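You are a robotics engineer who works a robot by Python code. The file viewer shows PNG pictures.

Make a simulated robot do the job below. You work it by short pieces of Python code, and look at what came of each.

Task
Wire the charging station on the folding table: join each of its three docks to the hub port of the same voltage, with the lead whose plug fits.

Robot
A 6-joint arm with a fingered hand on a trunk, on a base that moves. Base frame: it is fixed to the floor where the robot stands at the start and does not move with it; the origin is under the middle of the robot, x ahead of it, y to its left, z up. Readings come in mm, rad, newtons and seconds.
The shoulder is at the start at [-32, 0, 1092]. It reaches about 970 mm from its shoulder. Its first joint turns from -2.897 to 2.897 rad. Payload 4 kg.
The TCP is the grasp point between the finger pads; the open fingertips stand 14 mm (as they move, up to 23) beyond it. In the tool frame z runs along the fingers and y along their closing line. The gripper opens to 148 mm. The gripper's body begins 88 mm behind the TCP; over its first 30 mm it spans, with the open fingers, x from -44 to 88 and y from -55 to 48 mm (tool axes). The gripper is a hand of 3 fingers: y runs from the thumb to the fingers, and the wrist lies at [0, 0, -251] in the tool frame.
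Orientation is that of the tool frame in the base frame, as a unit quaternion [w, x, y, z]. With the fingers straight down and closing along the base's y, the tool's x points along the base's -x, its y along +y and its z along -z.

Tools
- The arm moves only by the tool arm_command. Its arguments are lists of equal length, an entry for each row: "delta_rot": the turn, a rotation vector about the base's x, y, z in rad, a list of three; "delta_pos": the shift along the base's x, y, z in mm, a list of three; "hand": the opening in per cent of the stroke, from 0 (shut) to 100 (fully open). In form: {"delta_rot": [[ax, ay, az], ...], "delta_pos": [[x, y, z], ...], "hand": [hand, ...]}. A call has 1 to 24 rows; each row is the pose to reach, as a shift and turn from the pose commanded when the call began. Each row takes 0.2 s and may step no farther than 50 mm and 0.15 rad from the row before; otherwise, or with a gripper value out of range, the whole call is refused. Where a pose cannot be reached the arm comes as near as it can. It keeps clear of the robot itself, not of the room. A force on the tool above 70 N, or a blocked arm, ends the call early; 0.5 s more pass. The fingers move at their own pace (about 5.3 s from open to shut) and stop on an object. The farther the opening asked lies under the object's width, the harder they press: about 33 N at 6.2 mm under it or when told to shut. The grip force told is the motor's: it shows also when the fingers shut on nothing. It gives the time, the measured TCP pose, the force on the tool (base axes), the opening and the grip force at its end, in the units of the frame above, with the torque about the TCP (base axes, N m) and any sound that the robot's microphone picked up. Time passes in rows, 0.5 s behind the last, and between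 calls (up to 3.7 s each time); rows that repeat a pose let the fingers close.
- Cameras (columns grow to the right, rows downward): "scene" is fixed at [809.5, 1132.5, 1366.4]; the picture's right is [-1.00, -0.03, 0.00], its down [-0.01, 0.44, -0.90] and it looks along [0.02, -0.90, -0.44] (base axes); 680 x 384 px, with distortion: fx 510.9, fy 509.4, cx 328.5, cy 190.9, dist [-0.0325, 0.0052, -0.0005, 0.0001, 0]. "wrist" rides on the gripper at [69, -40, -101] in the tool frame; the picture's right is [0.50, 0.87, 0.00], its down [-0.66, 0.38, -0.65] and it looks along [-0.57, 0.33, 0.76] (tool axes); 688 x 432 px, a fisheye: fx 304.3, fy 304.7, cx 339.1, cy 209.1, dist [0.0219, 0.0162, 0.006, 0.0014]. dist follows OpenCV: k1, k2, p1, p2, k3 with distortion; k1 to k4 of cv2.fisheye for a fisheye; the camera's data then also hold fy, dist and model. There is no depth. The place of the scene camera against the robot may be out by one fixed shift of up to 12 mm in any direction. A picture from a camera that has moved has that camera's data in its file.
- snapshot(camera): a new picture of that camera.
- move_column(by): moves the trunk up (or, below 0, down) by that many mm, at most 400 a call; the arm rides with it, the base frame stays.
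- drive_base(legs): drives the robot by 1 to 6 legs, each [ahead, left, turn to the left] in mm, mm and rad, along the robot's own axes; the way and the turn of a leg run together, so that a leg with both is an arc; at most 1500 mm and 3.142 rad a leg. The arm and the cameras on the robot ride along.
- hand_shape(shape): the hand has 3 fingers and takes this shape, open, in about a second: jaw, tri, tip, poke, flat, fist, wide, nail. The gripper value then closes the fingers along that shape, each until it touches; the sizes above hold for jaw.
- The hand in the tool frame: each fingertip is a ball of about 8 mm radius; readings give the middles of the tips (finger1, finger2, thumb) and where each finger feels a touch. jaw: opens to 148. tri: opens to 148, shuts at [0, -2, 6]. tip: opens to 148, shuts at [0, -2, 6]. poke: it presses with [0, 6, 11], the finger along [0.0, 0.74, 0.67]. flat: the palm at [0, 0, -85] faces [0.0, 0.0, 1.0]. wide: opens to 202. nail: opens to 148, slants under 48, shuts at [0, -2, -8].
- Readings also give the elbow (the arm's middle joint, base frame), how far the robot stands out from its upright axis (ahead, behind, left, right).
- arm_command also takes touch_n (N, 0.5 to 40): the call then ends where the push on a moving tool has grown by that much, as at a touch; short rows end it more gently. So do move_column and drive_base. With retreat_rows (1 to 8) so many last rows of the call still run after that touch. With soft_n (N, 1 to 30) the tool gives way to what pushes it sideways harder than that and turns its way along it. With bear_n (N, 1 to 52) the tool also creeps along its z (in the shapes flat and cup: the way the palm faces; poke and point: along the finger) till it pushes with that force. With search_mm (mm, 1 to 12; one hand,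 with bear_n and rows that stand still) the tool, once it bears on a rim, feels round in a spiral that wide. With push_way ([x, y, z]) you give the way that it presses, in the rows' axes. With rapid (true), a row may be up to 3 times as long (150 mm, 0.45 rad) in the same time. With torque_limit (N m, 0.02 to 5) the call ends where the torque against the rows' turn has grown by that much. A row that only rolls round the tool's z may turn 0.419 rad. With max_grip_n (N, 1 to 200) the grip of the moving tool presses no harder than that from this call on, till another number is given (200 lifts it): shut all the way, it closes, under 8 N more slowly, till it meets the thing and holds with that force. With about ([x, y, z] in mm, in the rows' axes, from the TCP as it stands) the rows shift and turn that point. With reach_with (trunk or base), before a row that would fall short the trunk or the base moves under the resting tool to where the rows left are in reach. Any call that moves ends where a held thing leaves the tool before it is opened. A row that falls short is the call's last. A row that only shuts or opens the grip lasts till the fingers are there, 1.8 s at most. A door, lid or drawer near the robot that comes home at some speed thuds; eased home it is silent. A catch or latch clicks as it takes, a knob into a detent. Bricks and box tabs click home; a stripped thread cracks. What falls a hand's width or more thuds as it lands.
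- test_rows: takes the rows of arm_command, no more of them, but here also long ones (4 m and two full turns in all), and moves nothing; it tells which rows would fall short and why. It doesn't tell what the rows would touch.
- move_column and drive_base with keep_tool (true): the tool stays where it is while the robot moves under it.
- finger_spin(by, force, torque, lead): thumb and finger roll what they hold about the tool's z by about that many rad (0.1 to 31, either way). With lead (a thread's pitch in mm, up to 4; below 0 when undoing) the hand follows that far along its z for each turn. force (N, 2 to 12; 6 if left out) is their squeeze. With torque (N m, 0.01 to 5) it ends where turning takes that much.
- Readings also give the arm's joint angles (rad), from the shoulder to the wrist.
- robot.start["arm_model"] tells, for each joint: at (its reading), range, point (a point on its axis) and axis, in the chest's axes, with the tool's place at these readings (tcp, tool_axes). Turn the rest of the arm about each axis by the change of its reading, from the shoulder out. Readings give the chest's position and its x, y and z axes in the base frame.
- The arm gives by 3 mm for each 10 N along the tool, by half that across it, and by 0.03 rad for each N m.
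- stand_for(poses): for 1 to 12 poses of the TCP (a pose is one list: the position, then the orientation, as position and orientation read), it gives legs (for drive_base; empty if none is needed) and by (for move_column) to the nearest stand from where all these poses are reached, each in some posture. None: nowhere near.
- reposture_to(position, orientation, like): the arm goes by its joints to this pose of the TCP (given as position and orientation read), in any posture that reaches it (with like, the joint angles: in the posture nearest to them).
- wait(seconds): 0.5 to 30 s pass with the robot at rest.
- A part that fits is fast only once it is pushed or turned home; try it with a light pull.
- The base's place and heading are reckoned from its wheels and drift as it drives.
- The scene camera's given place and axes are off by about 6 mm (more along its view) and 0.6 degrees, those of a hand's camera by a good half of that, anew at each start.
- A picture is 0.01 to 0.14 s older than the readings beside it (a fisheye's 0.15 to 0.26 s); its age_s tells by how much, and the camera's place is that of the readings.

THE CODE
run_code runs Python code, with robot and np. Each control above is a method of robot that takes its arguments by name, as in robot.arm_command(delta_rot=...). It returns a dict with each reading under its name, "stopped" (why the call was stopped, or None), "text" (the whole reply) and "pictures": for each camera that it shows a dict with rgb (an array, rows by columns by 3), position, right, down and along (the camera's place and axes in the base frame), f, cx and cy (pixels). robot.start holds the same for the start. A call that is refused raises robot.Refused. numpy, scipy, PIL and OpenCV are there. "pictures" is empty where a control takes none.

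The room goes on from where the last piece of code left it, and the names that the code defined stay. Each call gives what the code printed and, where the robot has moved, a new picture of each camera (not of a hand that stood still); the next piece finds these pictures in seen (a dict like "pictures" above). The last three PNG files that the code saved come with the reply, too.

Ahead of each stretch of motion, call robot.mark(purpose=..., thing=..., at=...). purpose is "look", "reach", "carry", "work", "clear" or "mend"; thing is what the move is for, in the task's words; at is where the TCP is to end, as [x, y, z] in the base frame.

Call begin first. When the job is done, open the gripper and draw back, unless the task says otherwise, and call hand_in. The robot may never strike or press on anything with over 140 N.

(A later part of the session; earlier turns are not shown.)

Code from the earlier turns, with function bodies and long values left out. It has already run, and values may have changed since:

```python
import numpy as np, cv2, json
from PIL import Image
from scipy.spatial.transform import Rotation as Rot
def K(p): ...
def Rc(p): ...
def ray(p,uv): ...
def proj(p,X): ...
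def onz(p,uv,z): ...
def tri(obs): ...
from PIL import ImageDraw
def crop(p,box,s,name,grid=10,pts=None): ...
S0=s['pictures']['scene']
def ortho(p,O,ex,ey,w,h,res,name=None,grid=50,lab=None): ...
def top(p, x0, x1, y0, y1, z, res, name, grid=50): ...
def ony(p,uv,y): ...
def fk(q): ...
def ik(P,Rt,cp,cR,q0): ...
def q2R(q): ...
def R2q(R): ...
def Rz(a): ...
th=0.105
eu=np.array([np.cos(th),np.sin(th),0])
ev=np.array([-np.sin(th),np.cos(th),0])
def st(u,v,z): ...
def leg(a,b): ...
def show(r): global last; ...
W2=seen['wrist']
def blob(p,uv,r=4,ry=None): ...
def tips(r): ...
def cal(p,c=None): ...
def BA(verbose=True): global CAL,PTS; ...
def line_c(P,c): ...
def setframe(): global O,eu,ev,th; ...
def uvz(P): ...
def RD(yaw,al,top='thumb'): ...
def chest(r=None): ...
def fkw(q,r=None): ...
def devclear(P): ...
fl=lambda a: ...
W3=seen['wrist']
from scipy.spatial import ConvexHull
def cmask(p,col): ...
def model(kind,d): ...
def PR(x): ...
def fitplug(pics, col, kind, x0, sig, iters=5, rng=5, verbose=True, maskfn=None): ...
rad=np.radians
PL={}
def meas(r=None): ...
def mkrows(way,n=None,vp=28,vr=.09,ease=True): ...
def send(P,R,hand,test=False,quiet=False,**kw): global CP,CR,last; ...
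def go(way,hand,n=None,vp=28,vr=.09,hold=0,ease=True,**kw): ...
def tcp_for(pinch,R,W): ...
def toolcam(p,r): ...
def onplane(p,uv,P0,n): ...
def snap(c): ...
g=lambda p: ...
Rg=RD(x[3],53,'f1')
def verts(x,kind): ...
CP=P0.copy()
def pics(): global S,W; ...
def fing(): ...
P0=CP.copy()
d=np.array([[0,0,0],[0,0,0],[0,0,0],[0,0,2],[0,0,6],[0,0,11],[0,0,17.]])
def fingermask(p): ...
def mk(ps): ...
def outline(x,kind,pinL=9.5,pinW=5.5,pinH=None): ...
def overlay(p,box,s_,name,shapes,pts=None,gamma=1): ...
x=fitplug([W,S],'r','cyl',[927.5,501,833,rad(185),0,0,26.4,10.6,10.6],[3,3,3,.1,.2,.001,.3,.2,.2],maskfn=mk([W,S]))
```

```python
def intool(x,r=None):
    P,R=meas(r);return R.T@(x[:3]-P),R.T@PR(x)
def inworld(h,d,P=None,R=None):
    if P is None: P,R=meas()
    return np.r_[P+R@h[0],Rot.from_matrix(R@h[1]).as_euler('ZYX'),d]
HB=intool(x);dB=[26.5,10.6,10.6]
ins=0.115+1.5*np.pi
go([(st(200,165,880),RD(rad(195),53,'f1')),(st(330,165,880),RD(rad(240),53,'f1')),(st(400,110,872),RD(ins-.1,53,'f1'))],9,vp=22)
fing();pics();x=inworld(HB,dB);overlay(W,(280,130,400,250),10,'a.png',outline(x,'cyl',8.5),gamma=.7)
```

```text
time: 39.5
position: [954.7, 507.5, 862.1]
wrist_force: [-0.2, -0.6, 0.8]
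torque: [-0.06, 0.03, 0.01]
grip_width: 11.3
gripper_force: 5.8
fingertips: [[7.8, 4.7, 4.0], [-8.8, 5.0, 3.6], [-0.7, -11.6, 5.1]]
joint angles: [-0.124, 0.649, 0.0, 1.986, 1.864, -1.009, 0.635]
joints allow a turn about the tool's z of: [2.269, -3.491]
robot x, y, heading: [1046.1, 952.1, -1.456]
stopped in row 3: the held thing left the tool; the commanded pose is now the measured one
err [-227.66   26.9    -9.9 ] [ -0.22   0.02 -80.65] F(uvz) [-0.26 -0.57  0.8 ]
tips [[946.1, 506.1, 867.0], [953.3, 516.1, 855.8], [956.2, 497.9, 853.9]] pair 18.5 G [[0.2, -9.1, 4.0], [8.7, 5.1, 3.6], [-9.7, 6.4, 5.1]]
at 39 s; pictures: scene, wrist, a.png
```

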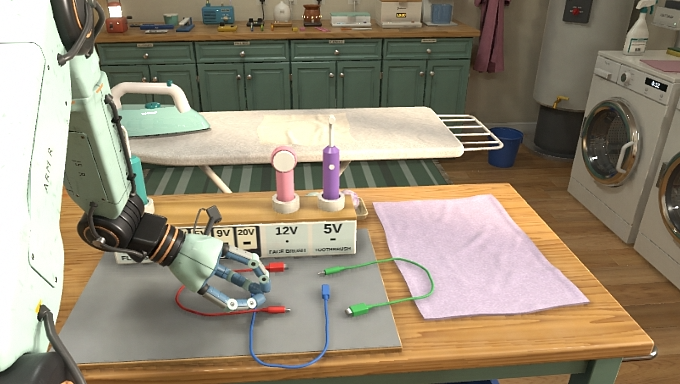

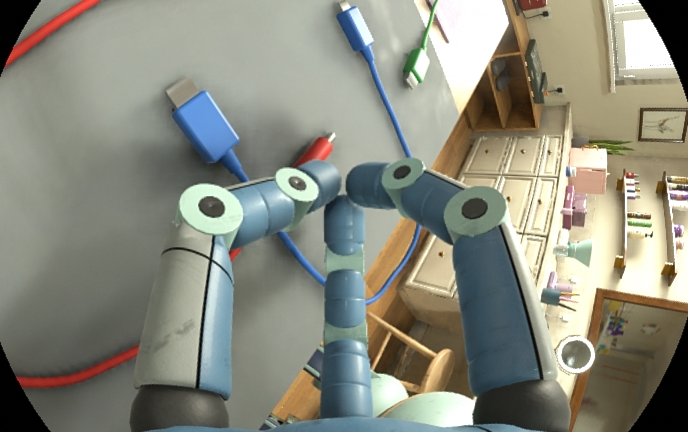

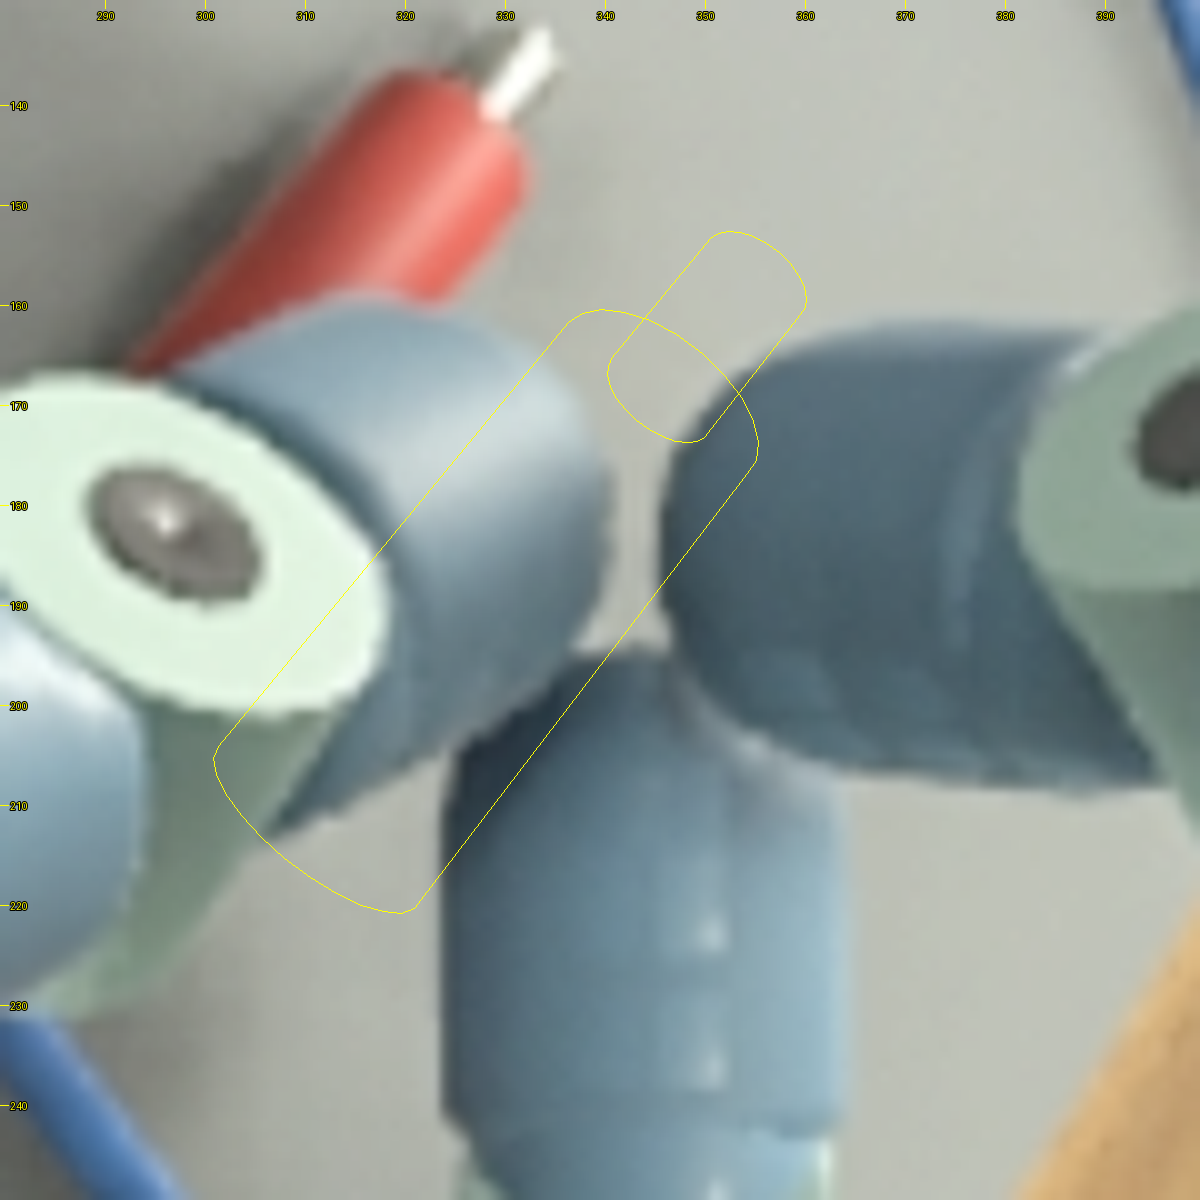

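```python
W8,S8,R8=W,S,last
x=fitplug([W,S],'r','cyl',[929,501,818.5,rad(185),0,0,26.4,10.6,10.6],[4,4,1,.1,.05,.001,.3,.2,.2],maskfn=mk([W,S]))
overlay(W,(260,110,380,230),8,'a.png',outline(x,'cyl',8.5),gamma=.7);overlay(S,(240,280,310,325),12,'b.png',outline(x,'cyl',8.5),gamma=.7)
y=fitplug([W],'b','box',PL['bA'],[4,4,3,.1,.02,.02,2,2,2],maskfn=None,rng=8)
overlay(W,(150,60,270,190),8,'c.png',outline(y,'box',8.5,12,4.5),gamma=.7)
xr=x
```

```text
r cyl [931.8  501.99 820.66] ypr [185.98   5.5    0.  ] dims [26.39 10.68 10.6 ] n [44, 30] rms 1.07 sd [0.35 0.1  0.22] [0.87 1.77 0.06]
b box [972.23 458.17 818.7 ] ypr [-86.32   0.53  -0.66] dims [27.22 14.88 12.58] n [97] rms 0.83 sd [1.04 0.18 2.83] [0.44 0.96 1.15]
at 39 s; pictures: a.png, b.png, c.png
```

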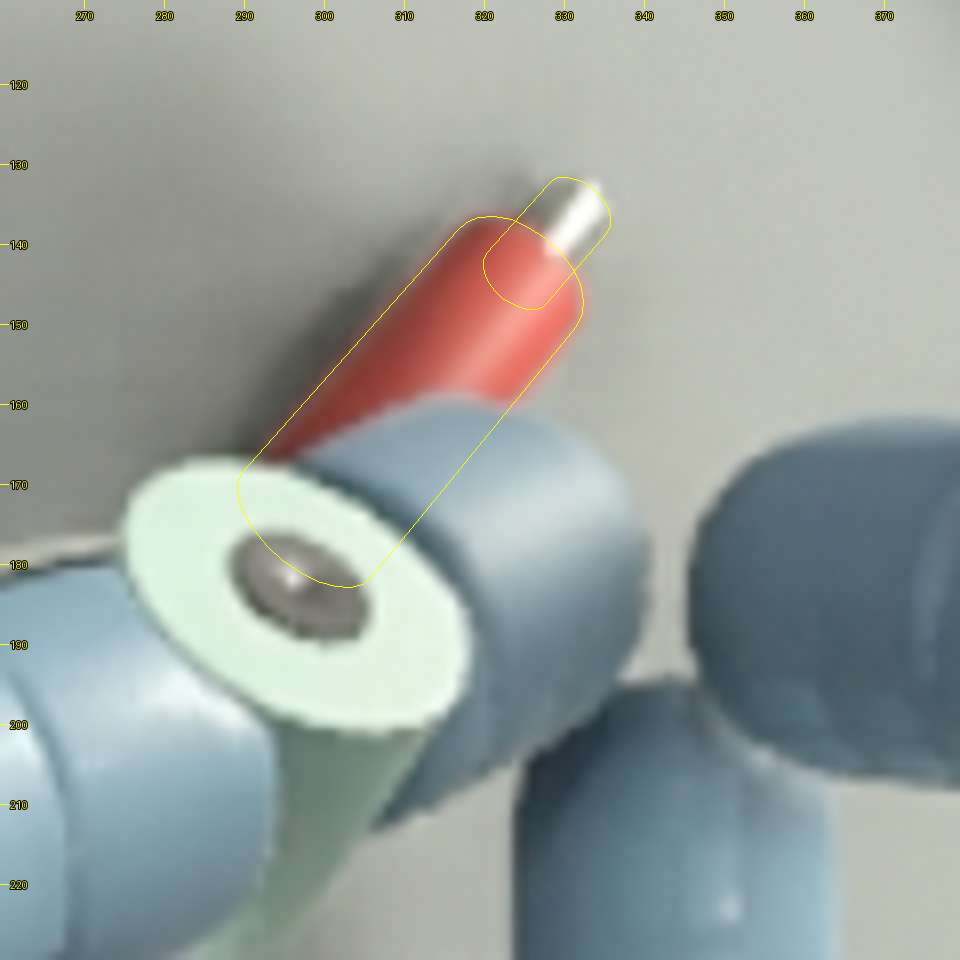

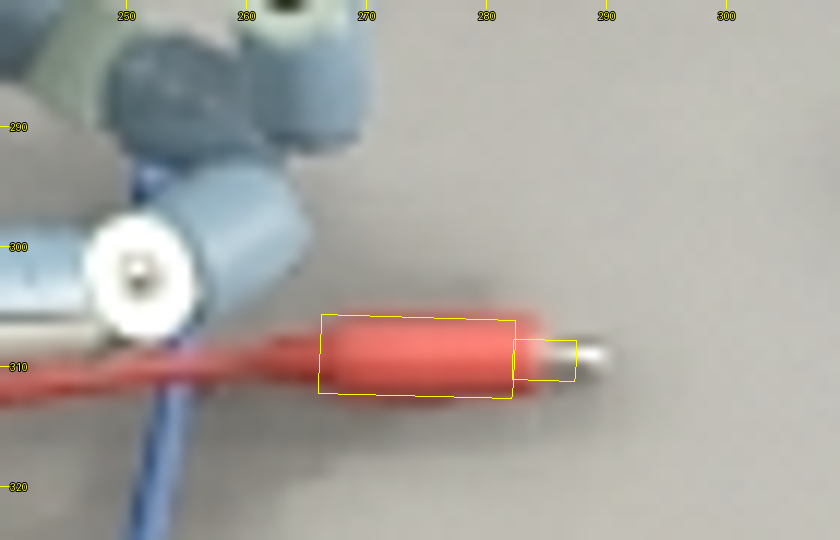

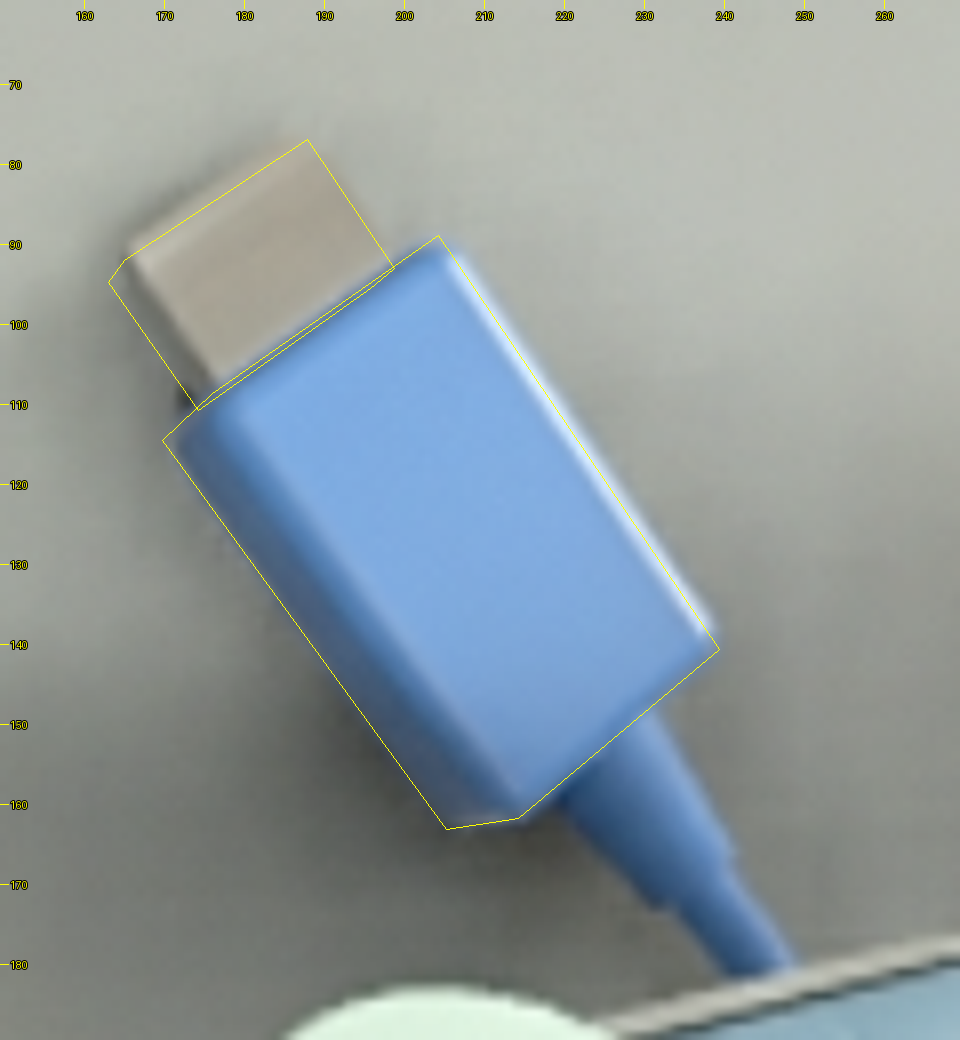

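```python
robot.mark(purpose='mend',thing='red lead, round plug',at=[932.5,500.7,828.5])
P1=np.array([932.7,500.9,828.5])
go([(P1+[0,0,20],Rg),(P1+[0,0,10],Rg),(P1,Rg)],19,n=10,hold=2)
fing();pics();crop(W,(260,110,430,270),8,'a.png',10,pts=proj(cal(W),tips(last)));crop(S,(210,250,320,340),12,'b.png',10)
```

```text
time: 42.4
position: [933.2, 500.1, 829.8]
wrist_force: [-0.2, 0.7, 6.6]
mean force: [-0.06, 0.75, 6.78]
torque: [-0.05, -0.06, -0.03]
grip_width: 19.5
gripper_force: 0.1
fingertips: [[15.2, 8.7, 5.4], [-13.5, 8.9, 6.4], [0.6, -15.9, 5.1]]
touch: [-, [-21.8, 8.1, 11.2], [-5.1, -16.6, 14.0]]
joint angles: [-0.07, 0.747, 0.0, 1.897, 1.888, -1.007, 0.646]
joints allow a turn about the tool's z of: [2.269, -3.665]
robot x, y, heading: [1046.1, 952.1, -1.456]
err [ 0.5 -0.8  1.3] [-0.18  0.06  0.21] F(uvz) [-0.12  0.72  6.6 ]
tips [[918.4, 498.6, 840.6], [931.0, 514.4, 820.1], [935.0, 486.1, 820.8]] pair 28.6 G [[-0.1, -17.5, 5.4], [14.5, 7.2, 6.4], [-14.1, 7.4, 5.1]]
touch [None, [931.4, 517.9, 811.2], [930.8, 487.9, 811.3]]
at 43 s; pictures: scene, wrist, a.png, b.png
```

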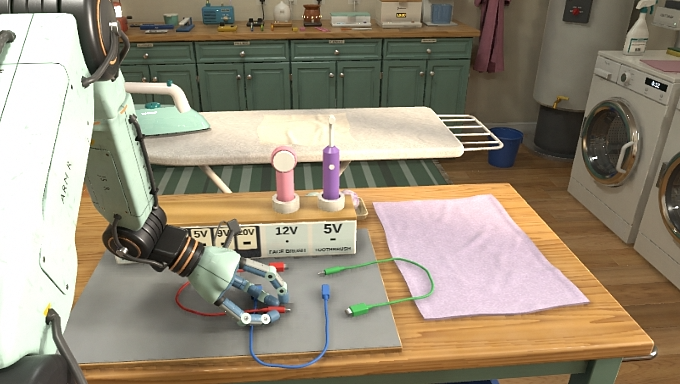

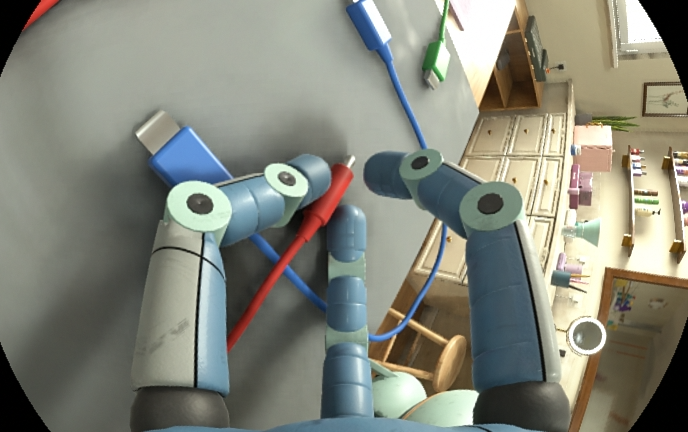

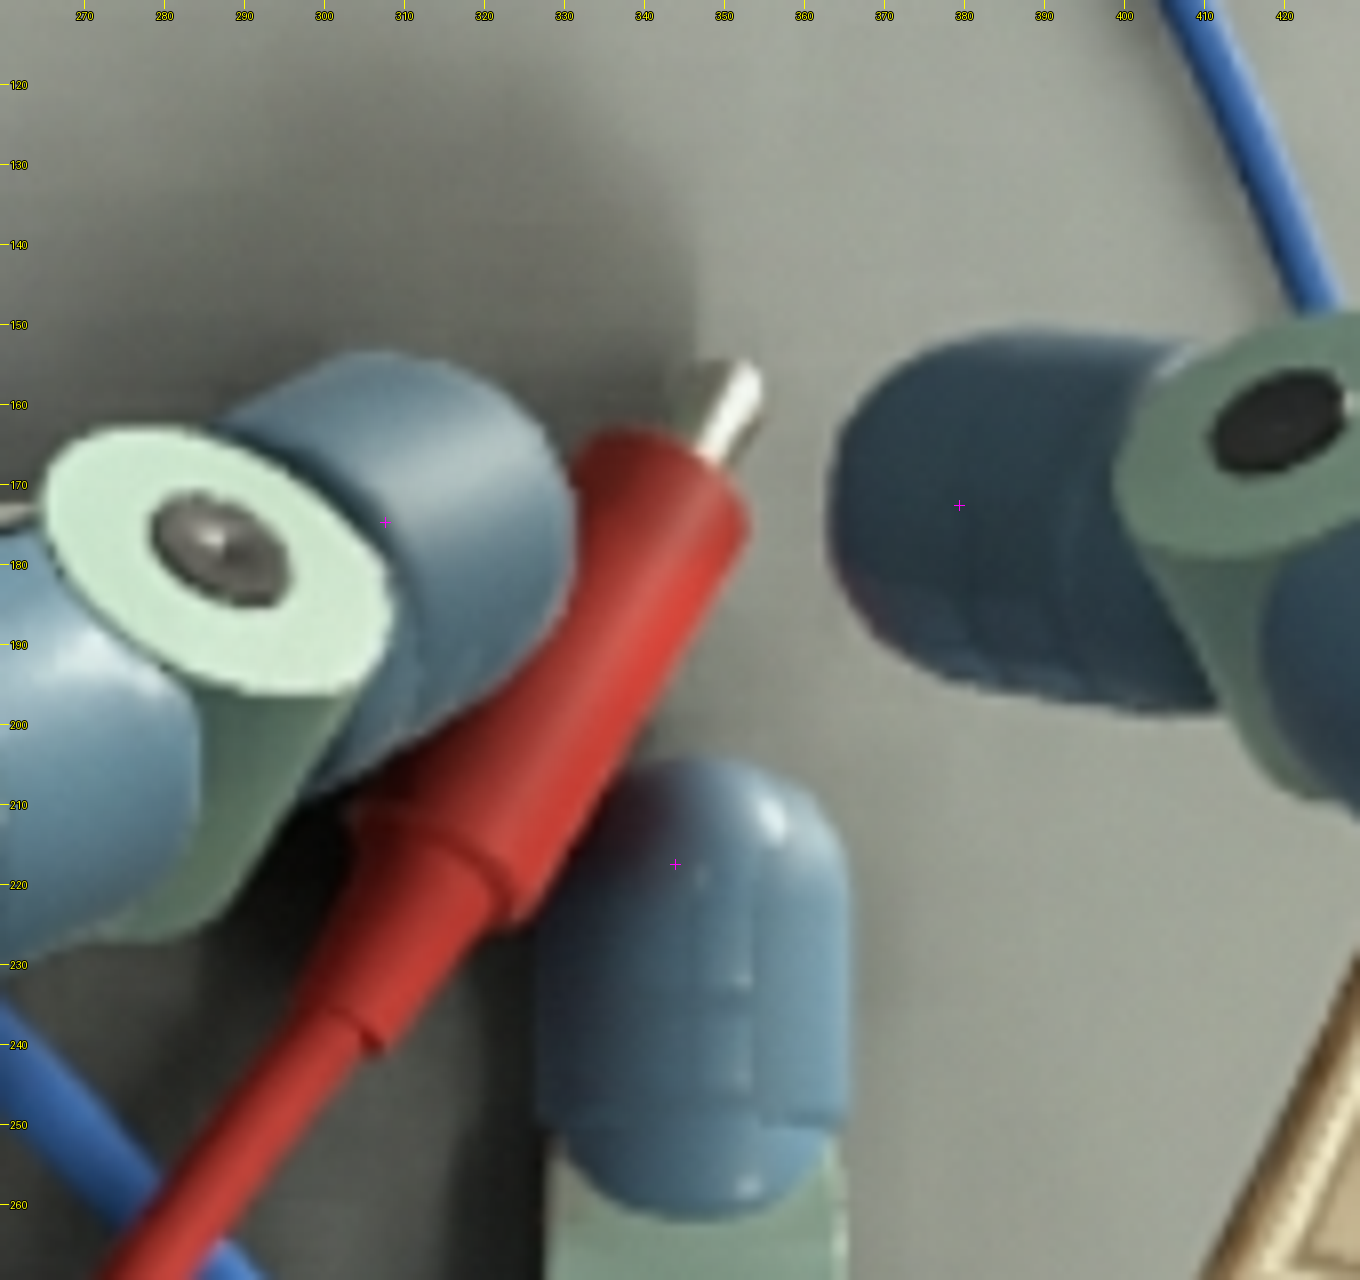

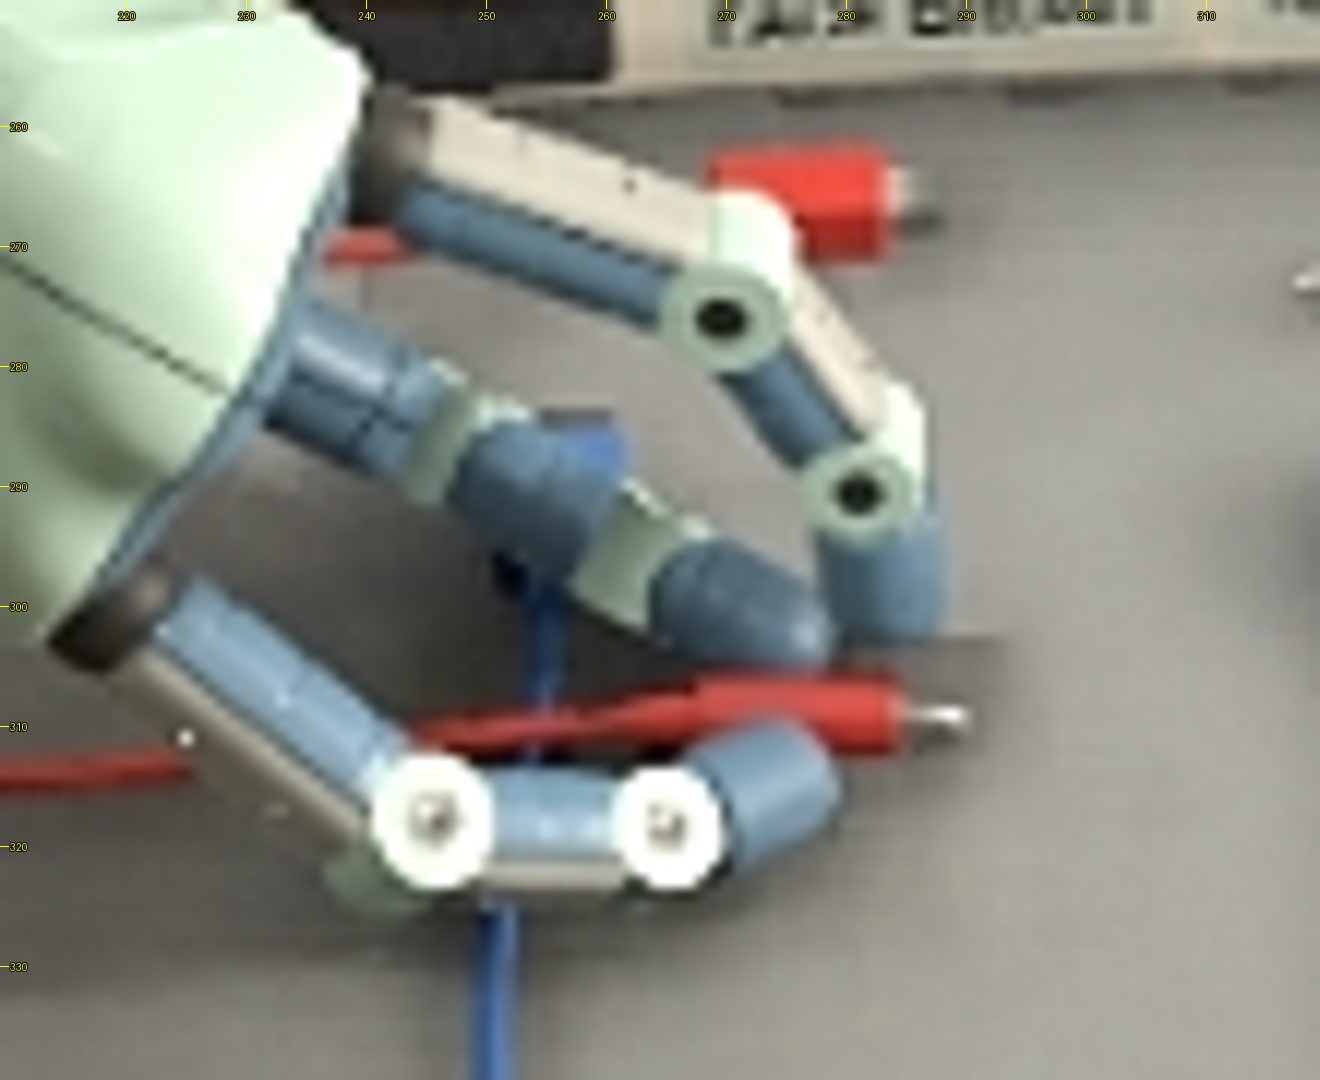

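```python
P0=CP.copy()
d=np.array([[0,0,-1.3],[0,0,-2.2],[0,0,-2.6],[0,0,-2.6],[0,0,-2.6]])
send(P0+d,np.array([Rg]*5),[19,11,11,11,11],max_grip_n=10)
fing();pics();crop(W,(260,110,430,270),8,'a.png',10,pts=proj(cal(W),tips(last)))
```

```text
time: 44.2
position: [934.2, 500.2, 828.8]
wrist_force: [1.7, 0.3, 7.8]
mean force: [0.2, 0.41, 8.54]
torque: [-0.07, -0.06, 0.0]
grip_width: 11.6
gripper_force: 7.1
fingertips: [[3.7, 1.8, 0.9], [-7.8, 6.8, 3.7], [0.0, -9.4, 3.9]]
touch: [[-0.1, 1.0, 6.6], [-6.6, 2.4, 4.1], [-3.4, -6.2, 4.6]]
joint angles: [-0.072, 0.752, 0.0, 1.895, 1.888, -1.004, 0.651]
joints allow a turn about the tool's z of: [2.269, -3.665]
robot x, y, heading: [1046.1, 952.1, -1.456]
err [ 1.5 -0.7  2.9] [-0.31 -0.11  0.12] F(uvz) [1.72 0.11 7.8 ]
tips [[931.0, 499.6, 831.5], [932.3, 509.8, 823.8], [934.7, 492.0, 822.7]] pair 18.0 G [[-0.3, -4.1, 0.9], [9.8, 3.4, 3.7], [-8.1, 4.7, 3.9]]
touch [[928.6, 500.6, 825.1], [933.1, 505.5, 822.7], [934.5, 496.5, 821.2]]
at 44 s; pictures: scene, wrist, a.png
```

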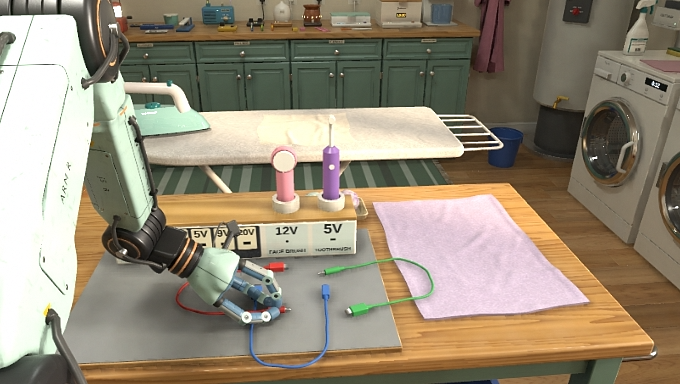

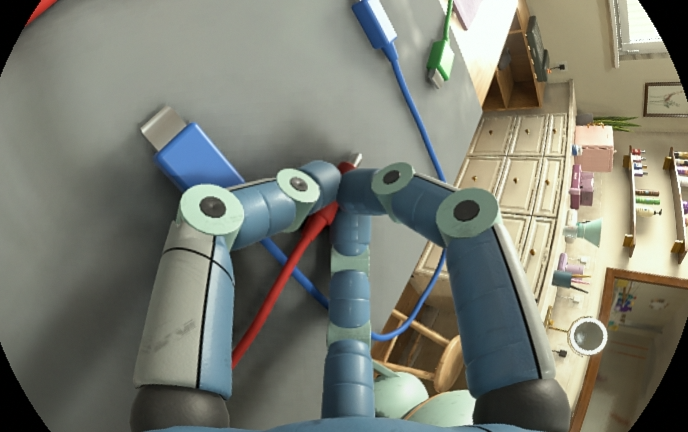

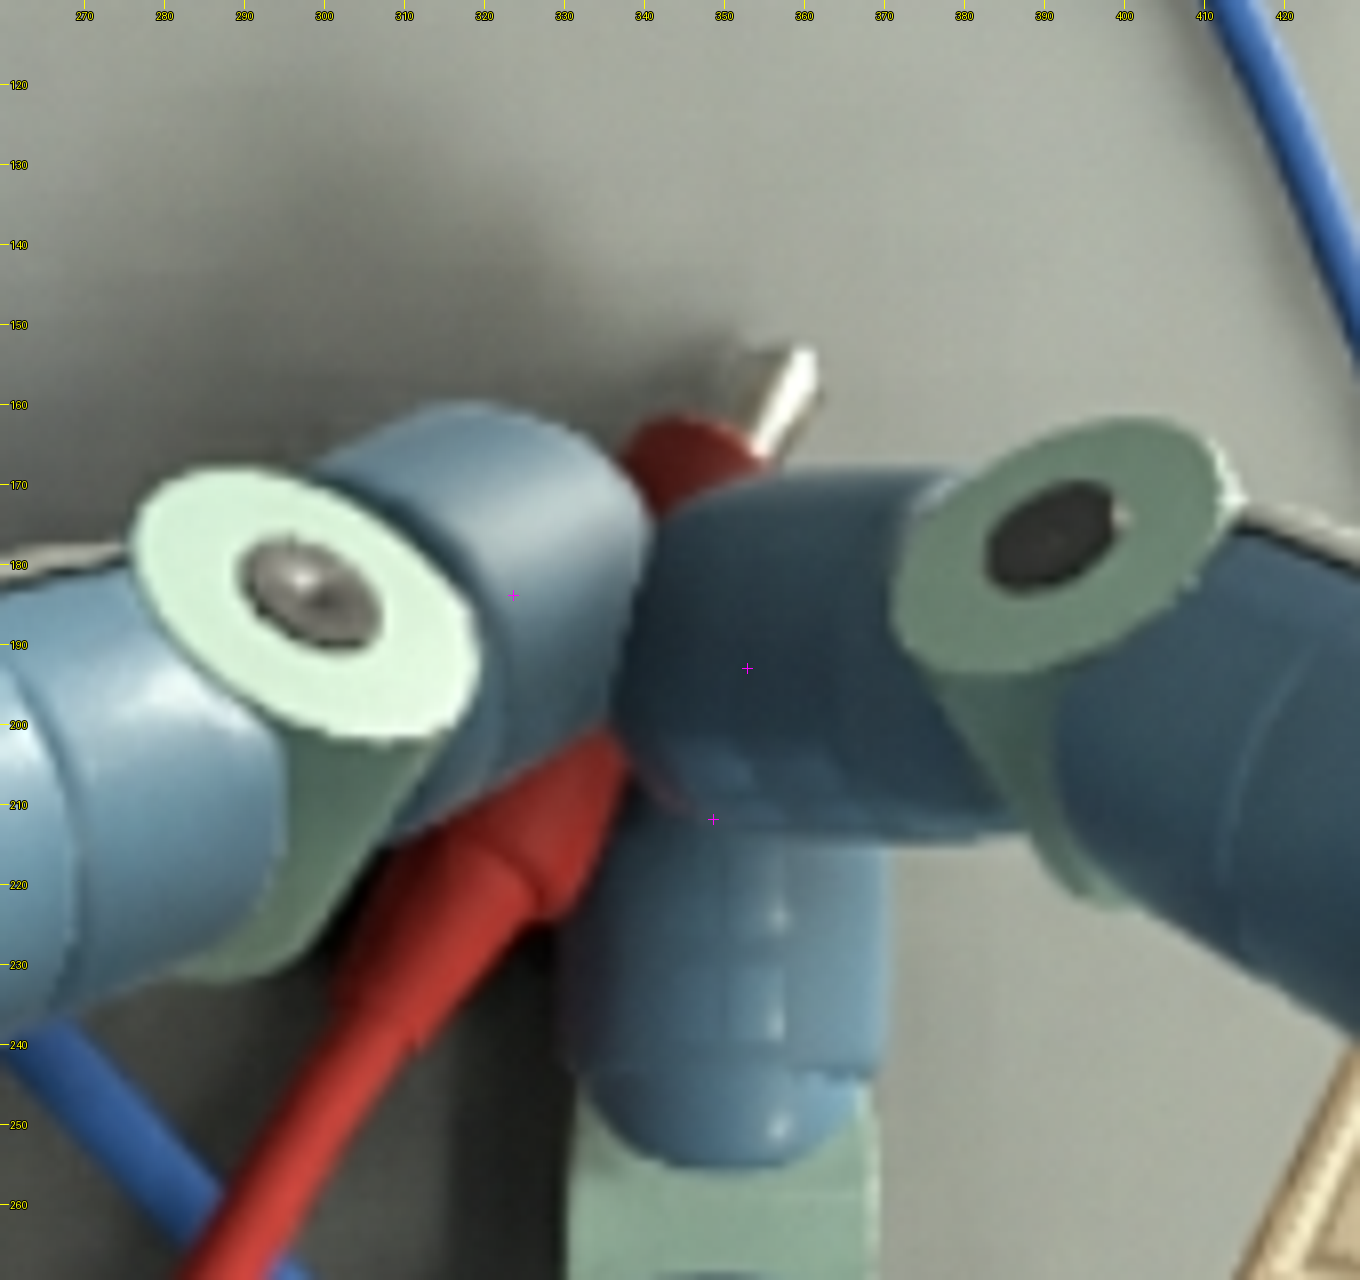

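```python
robot.mark(purpose='carry',thing='red lead, round plug, to the 9V dock',at=fl(st(405,25,862)))
go([(CP+[2,2,16],Rg)],11,n=6)
fing();pics();crop(W,(260,110,430,270),8,'a.png',10,pts=proj(cal(W),tips(last)));crop(S,(210,250,320,340),12,'b.png',10)
```

```text
time: 46.1
position: [934.7, 502.9, 842.0]
wrist_force: [-1.2, -0.3, 0.1]
torque: [0.01, -0.01, 0.0]
grip_width: 11.5
gripper_force: 0.1
fingertips: [[10.6, 5.8, 5.0], [-10.7, 6.2, 4.9], [-0.1, -14.0, 6.3]]
joint angles: [-0.077, 0.716, 0.0, 1.913, 1.904, -1.016, 0.627]
joints allow a turn about the tool's z of: [2.269, -3.491]
robot x, y, heading: [1046.1, 952.1, -1.456]
stopped in row 6: the held thing left the tool; the commanded pose is now the measured one
err [0.  0.  0.1] [0.05 0.02 0.1 ] F(uvz) [-1.23 -0.17  0.1 ]
tips [[923.5, 501.5, 848.6], [933.5, 513.6, 834.1], [935.1, 490.8, 832.5]] pair 22.9 G [[-0.3, -12.1, 5.0], [10.7, 6.2, 4.9], [-12.1, 7.1, 6.3]]
at 46 s; pictures: scene, wrist, a.png, b.png
```

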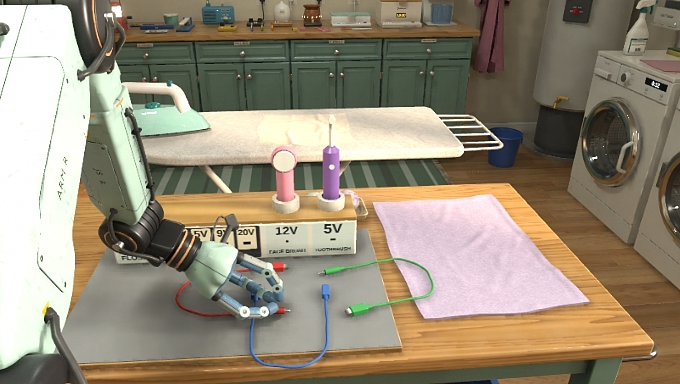

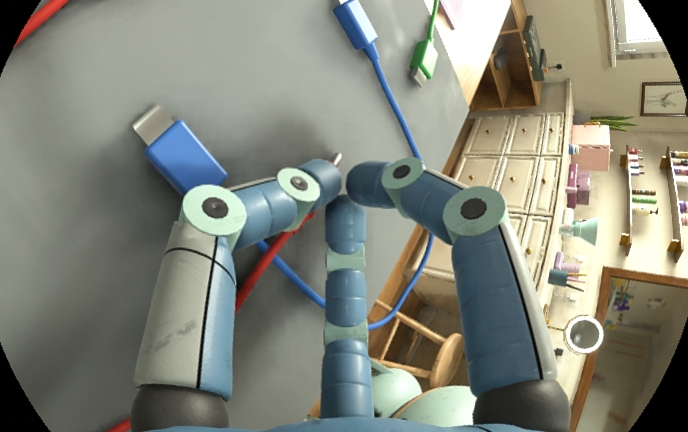

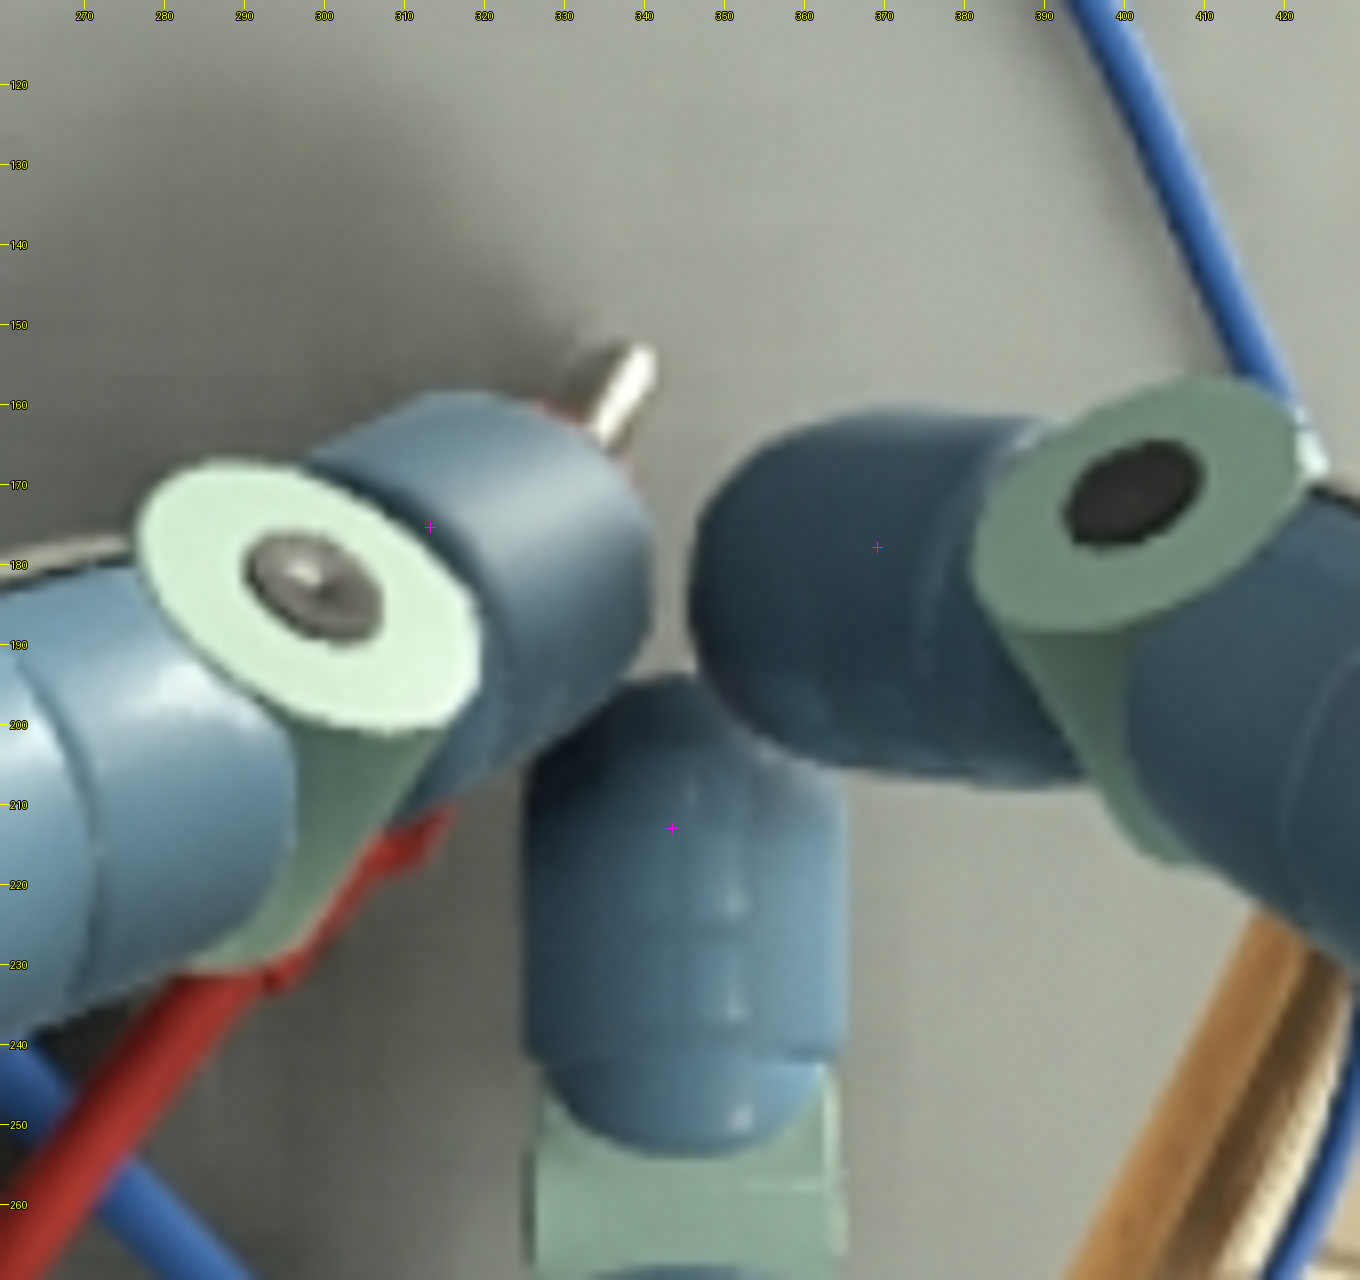

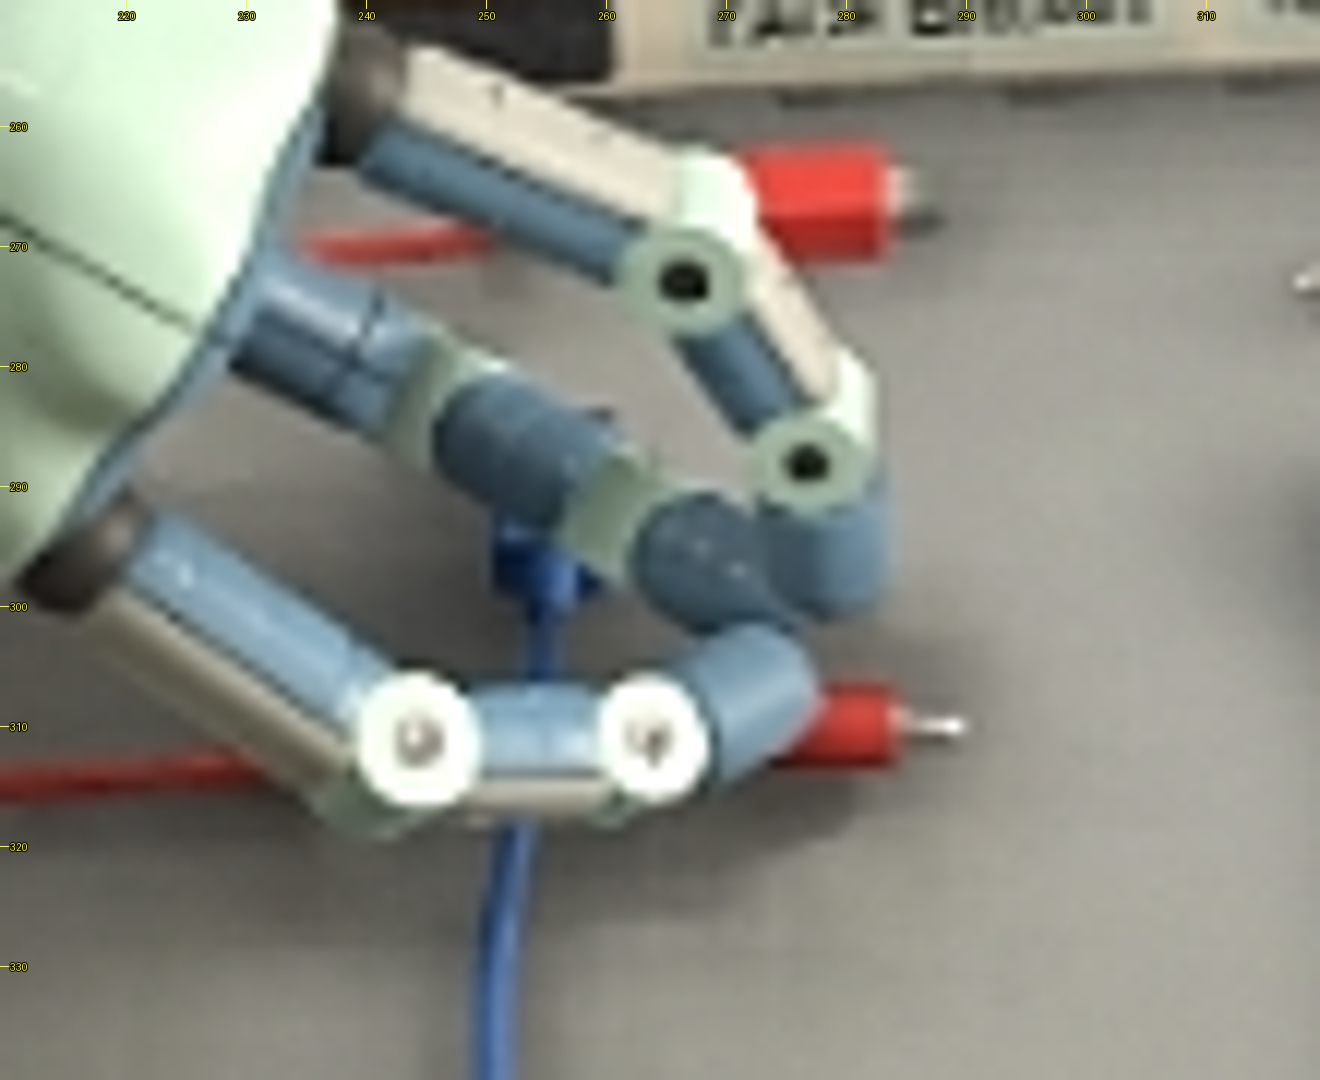

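```python
def topuv(p,u0,u1,v0,v1,z,res,name,grid=20):
    return ortho(cal(p),st(u1,v0,z),-eu,ev,u1-u0,v1-v0,res,name,grid,(u1,-1,v0,1))
topuv(W2,100,500,180,320,814,.27,'a.png');topuv(S0,-60,500,180,320,814,.37,'b.png');topuv(W3,-60,400,180,320,814,.3,'c.png')
print(th)
```

```text
0.10912349326638482
at 46 s; pictures: a.png, b.png, c.png
```

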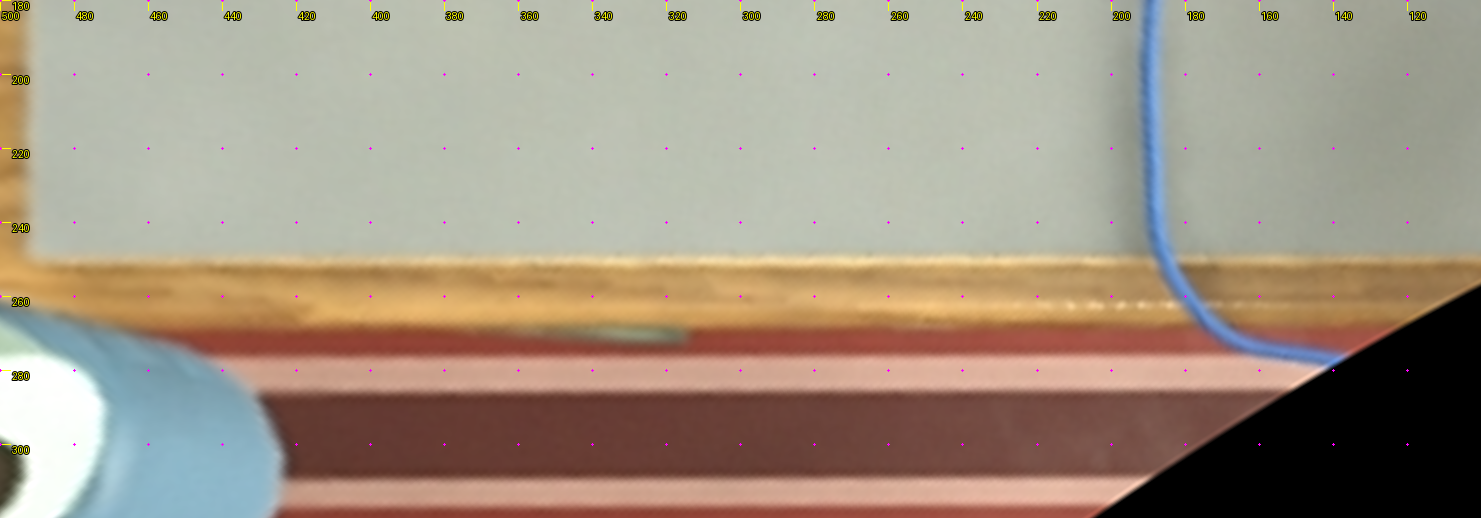

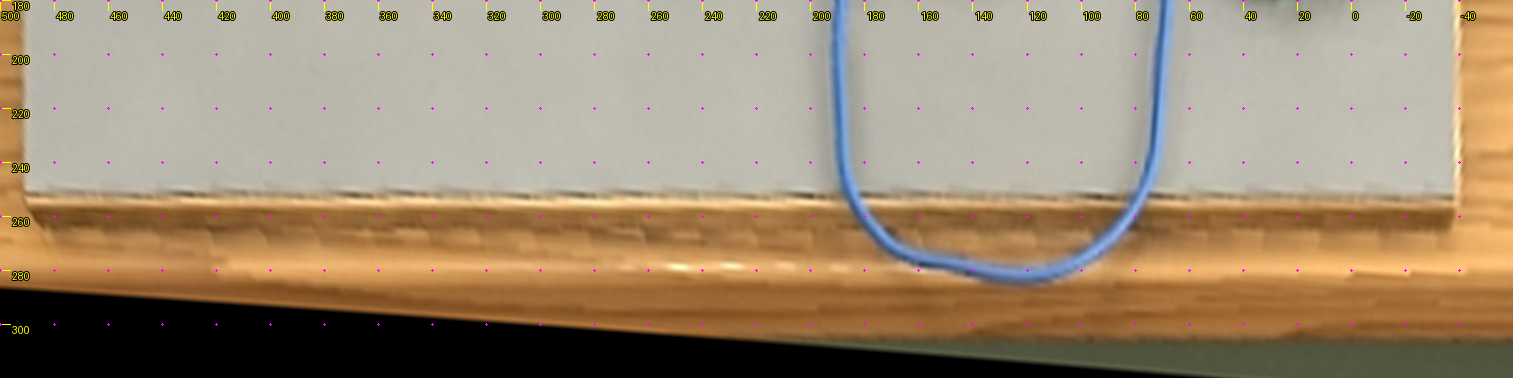

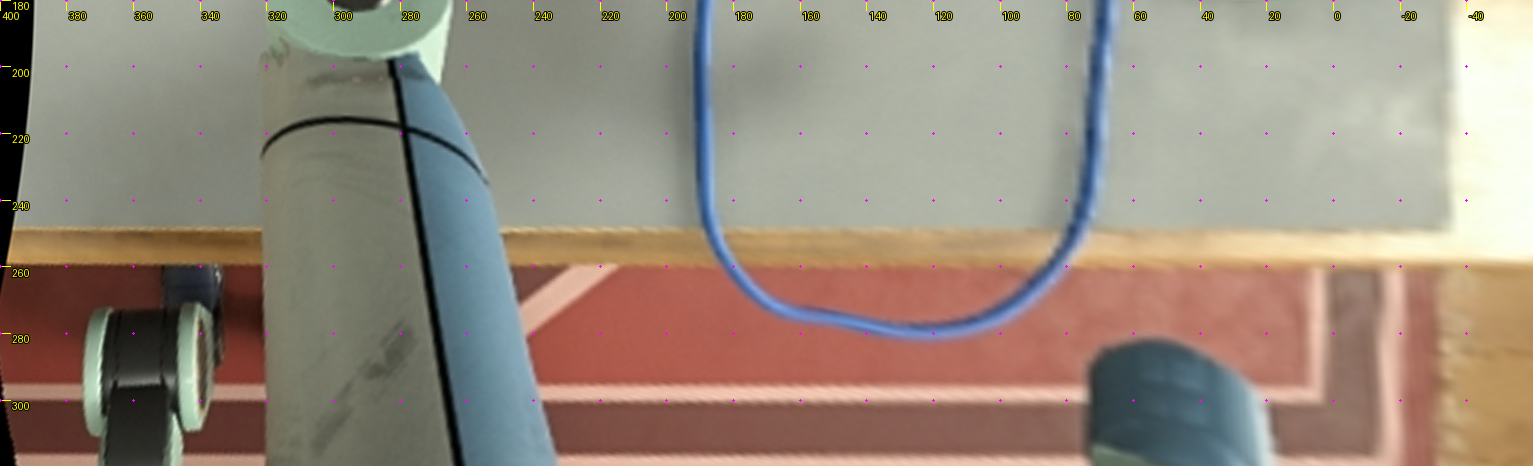

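```python
robot.mark(purpose='mend',thing='red lead, round plug: to the mat edge for a full grip',at=fl(st(300,243,830)))
P1=np.array([933.7,502.8,829.5])
go([(P1+[0,0,11],Rg),(P1,Rg)],19,n=6,hold=1)
fing()
P0=CP.copy();d=np.array([[0,0,-1.],[0,0,-1.6],[0,0,-1.8],[0,0,-1.8]])
send(P0+d,np.array([Rg]*4),13,max_grip_n=4)
fing();pics();crop(W,(260,110,430,270),8,'a.png',10,pts=proj(cal(W),tips(last)))
```

```text
time: 47.6
position: [933.8, 501.7, 831.4]
wrist_force: [-0.5, -0.9, 2.7]
torque: [-0.05, 0.05, -0.02]
grip_width: 19.6
gripper_force: 0.1
fingertips: [[15.1, 7.9, 5.3], [-15.1, 8.2, 6.0], [0.2, -16.8, 5.4]]
touch: [-, -, [-4.7, -17.6, 15.1]]
joint angles: [-0.073, 0.744, 0.0, 1.904, 1.89, -1.009, 0.649]
joints allow a turn about the tool's z of: [2.269, -3.665]
robot x, y, heading: [1046.1, 952.1, -1.456]
err [ 0.1 -1.1  1.9] [-0.04  0.13  0.01] F(uvz) [-0.6  -0.84  2.7 ]
tips [[919.5, 499.6, 841.8], [933.0, 516.3, 820.6], [935.8, 487.2, 821.6]] pair 29.3 G [[-0.7, -17.0, 5.3], [14.7, 9.0, 6.0], [-14.6, 8.2, 5.4]]
touch [None, None, [930.7, 488.4, 812.0]]
time: 48.9
position: [932.9, 502.8, 829.5]
wrist_force: [1.9, -1.5, 3.8]
torque: [-0.1, 0.01, 0.01]
grip_width: 13.4
gripper_force: 4.4
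fingertips: [[8.3, 3.9, 4.6], [-11.2, 7.3, 4.6], [-0.1, -13.2, 4.6]]
touch: [-, [-8.6, 1.1, 4.2], [-4.6, -11.7, 11.7]]
joint angles: [-0.075, 0.747, 0.0, 1.904, 1.887, -1.007, 0.654]
joints allow a turn about the tool's z of: [2.269, -3.665]
robot x, y, heading: [1046.1, 952.1, -1.456]
err [-0.8  0.   1.8] [-0.18  0.06  0.21] F(uvz) [ 1.73 -1.7   3.8 ]
tips [[923.9, 501.1, 834.0], [931.7, 514.6, 821.9], [934.4, 491.5, 821.4]] pair 23.3 G [[-0.8, -9.1, 4.6], [11.9, 6.0, 4.6], [-11.4, 6.7, 4.6]]
touch [None, [933.2, 508.1, 821.4], [930.2, 494.6, 814.6]]
at 49 s; pictures: scene, wrist, a.png
```

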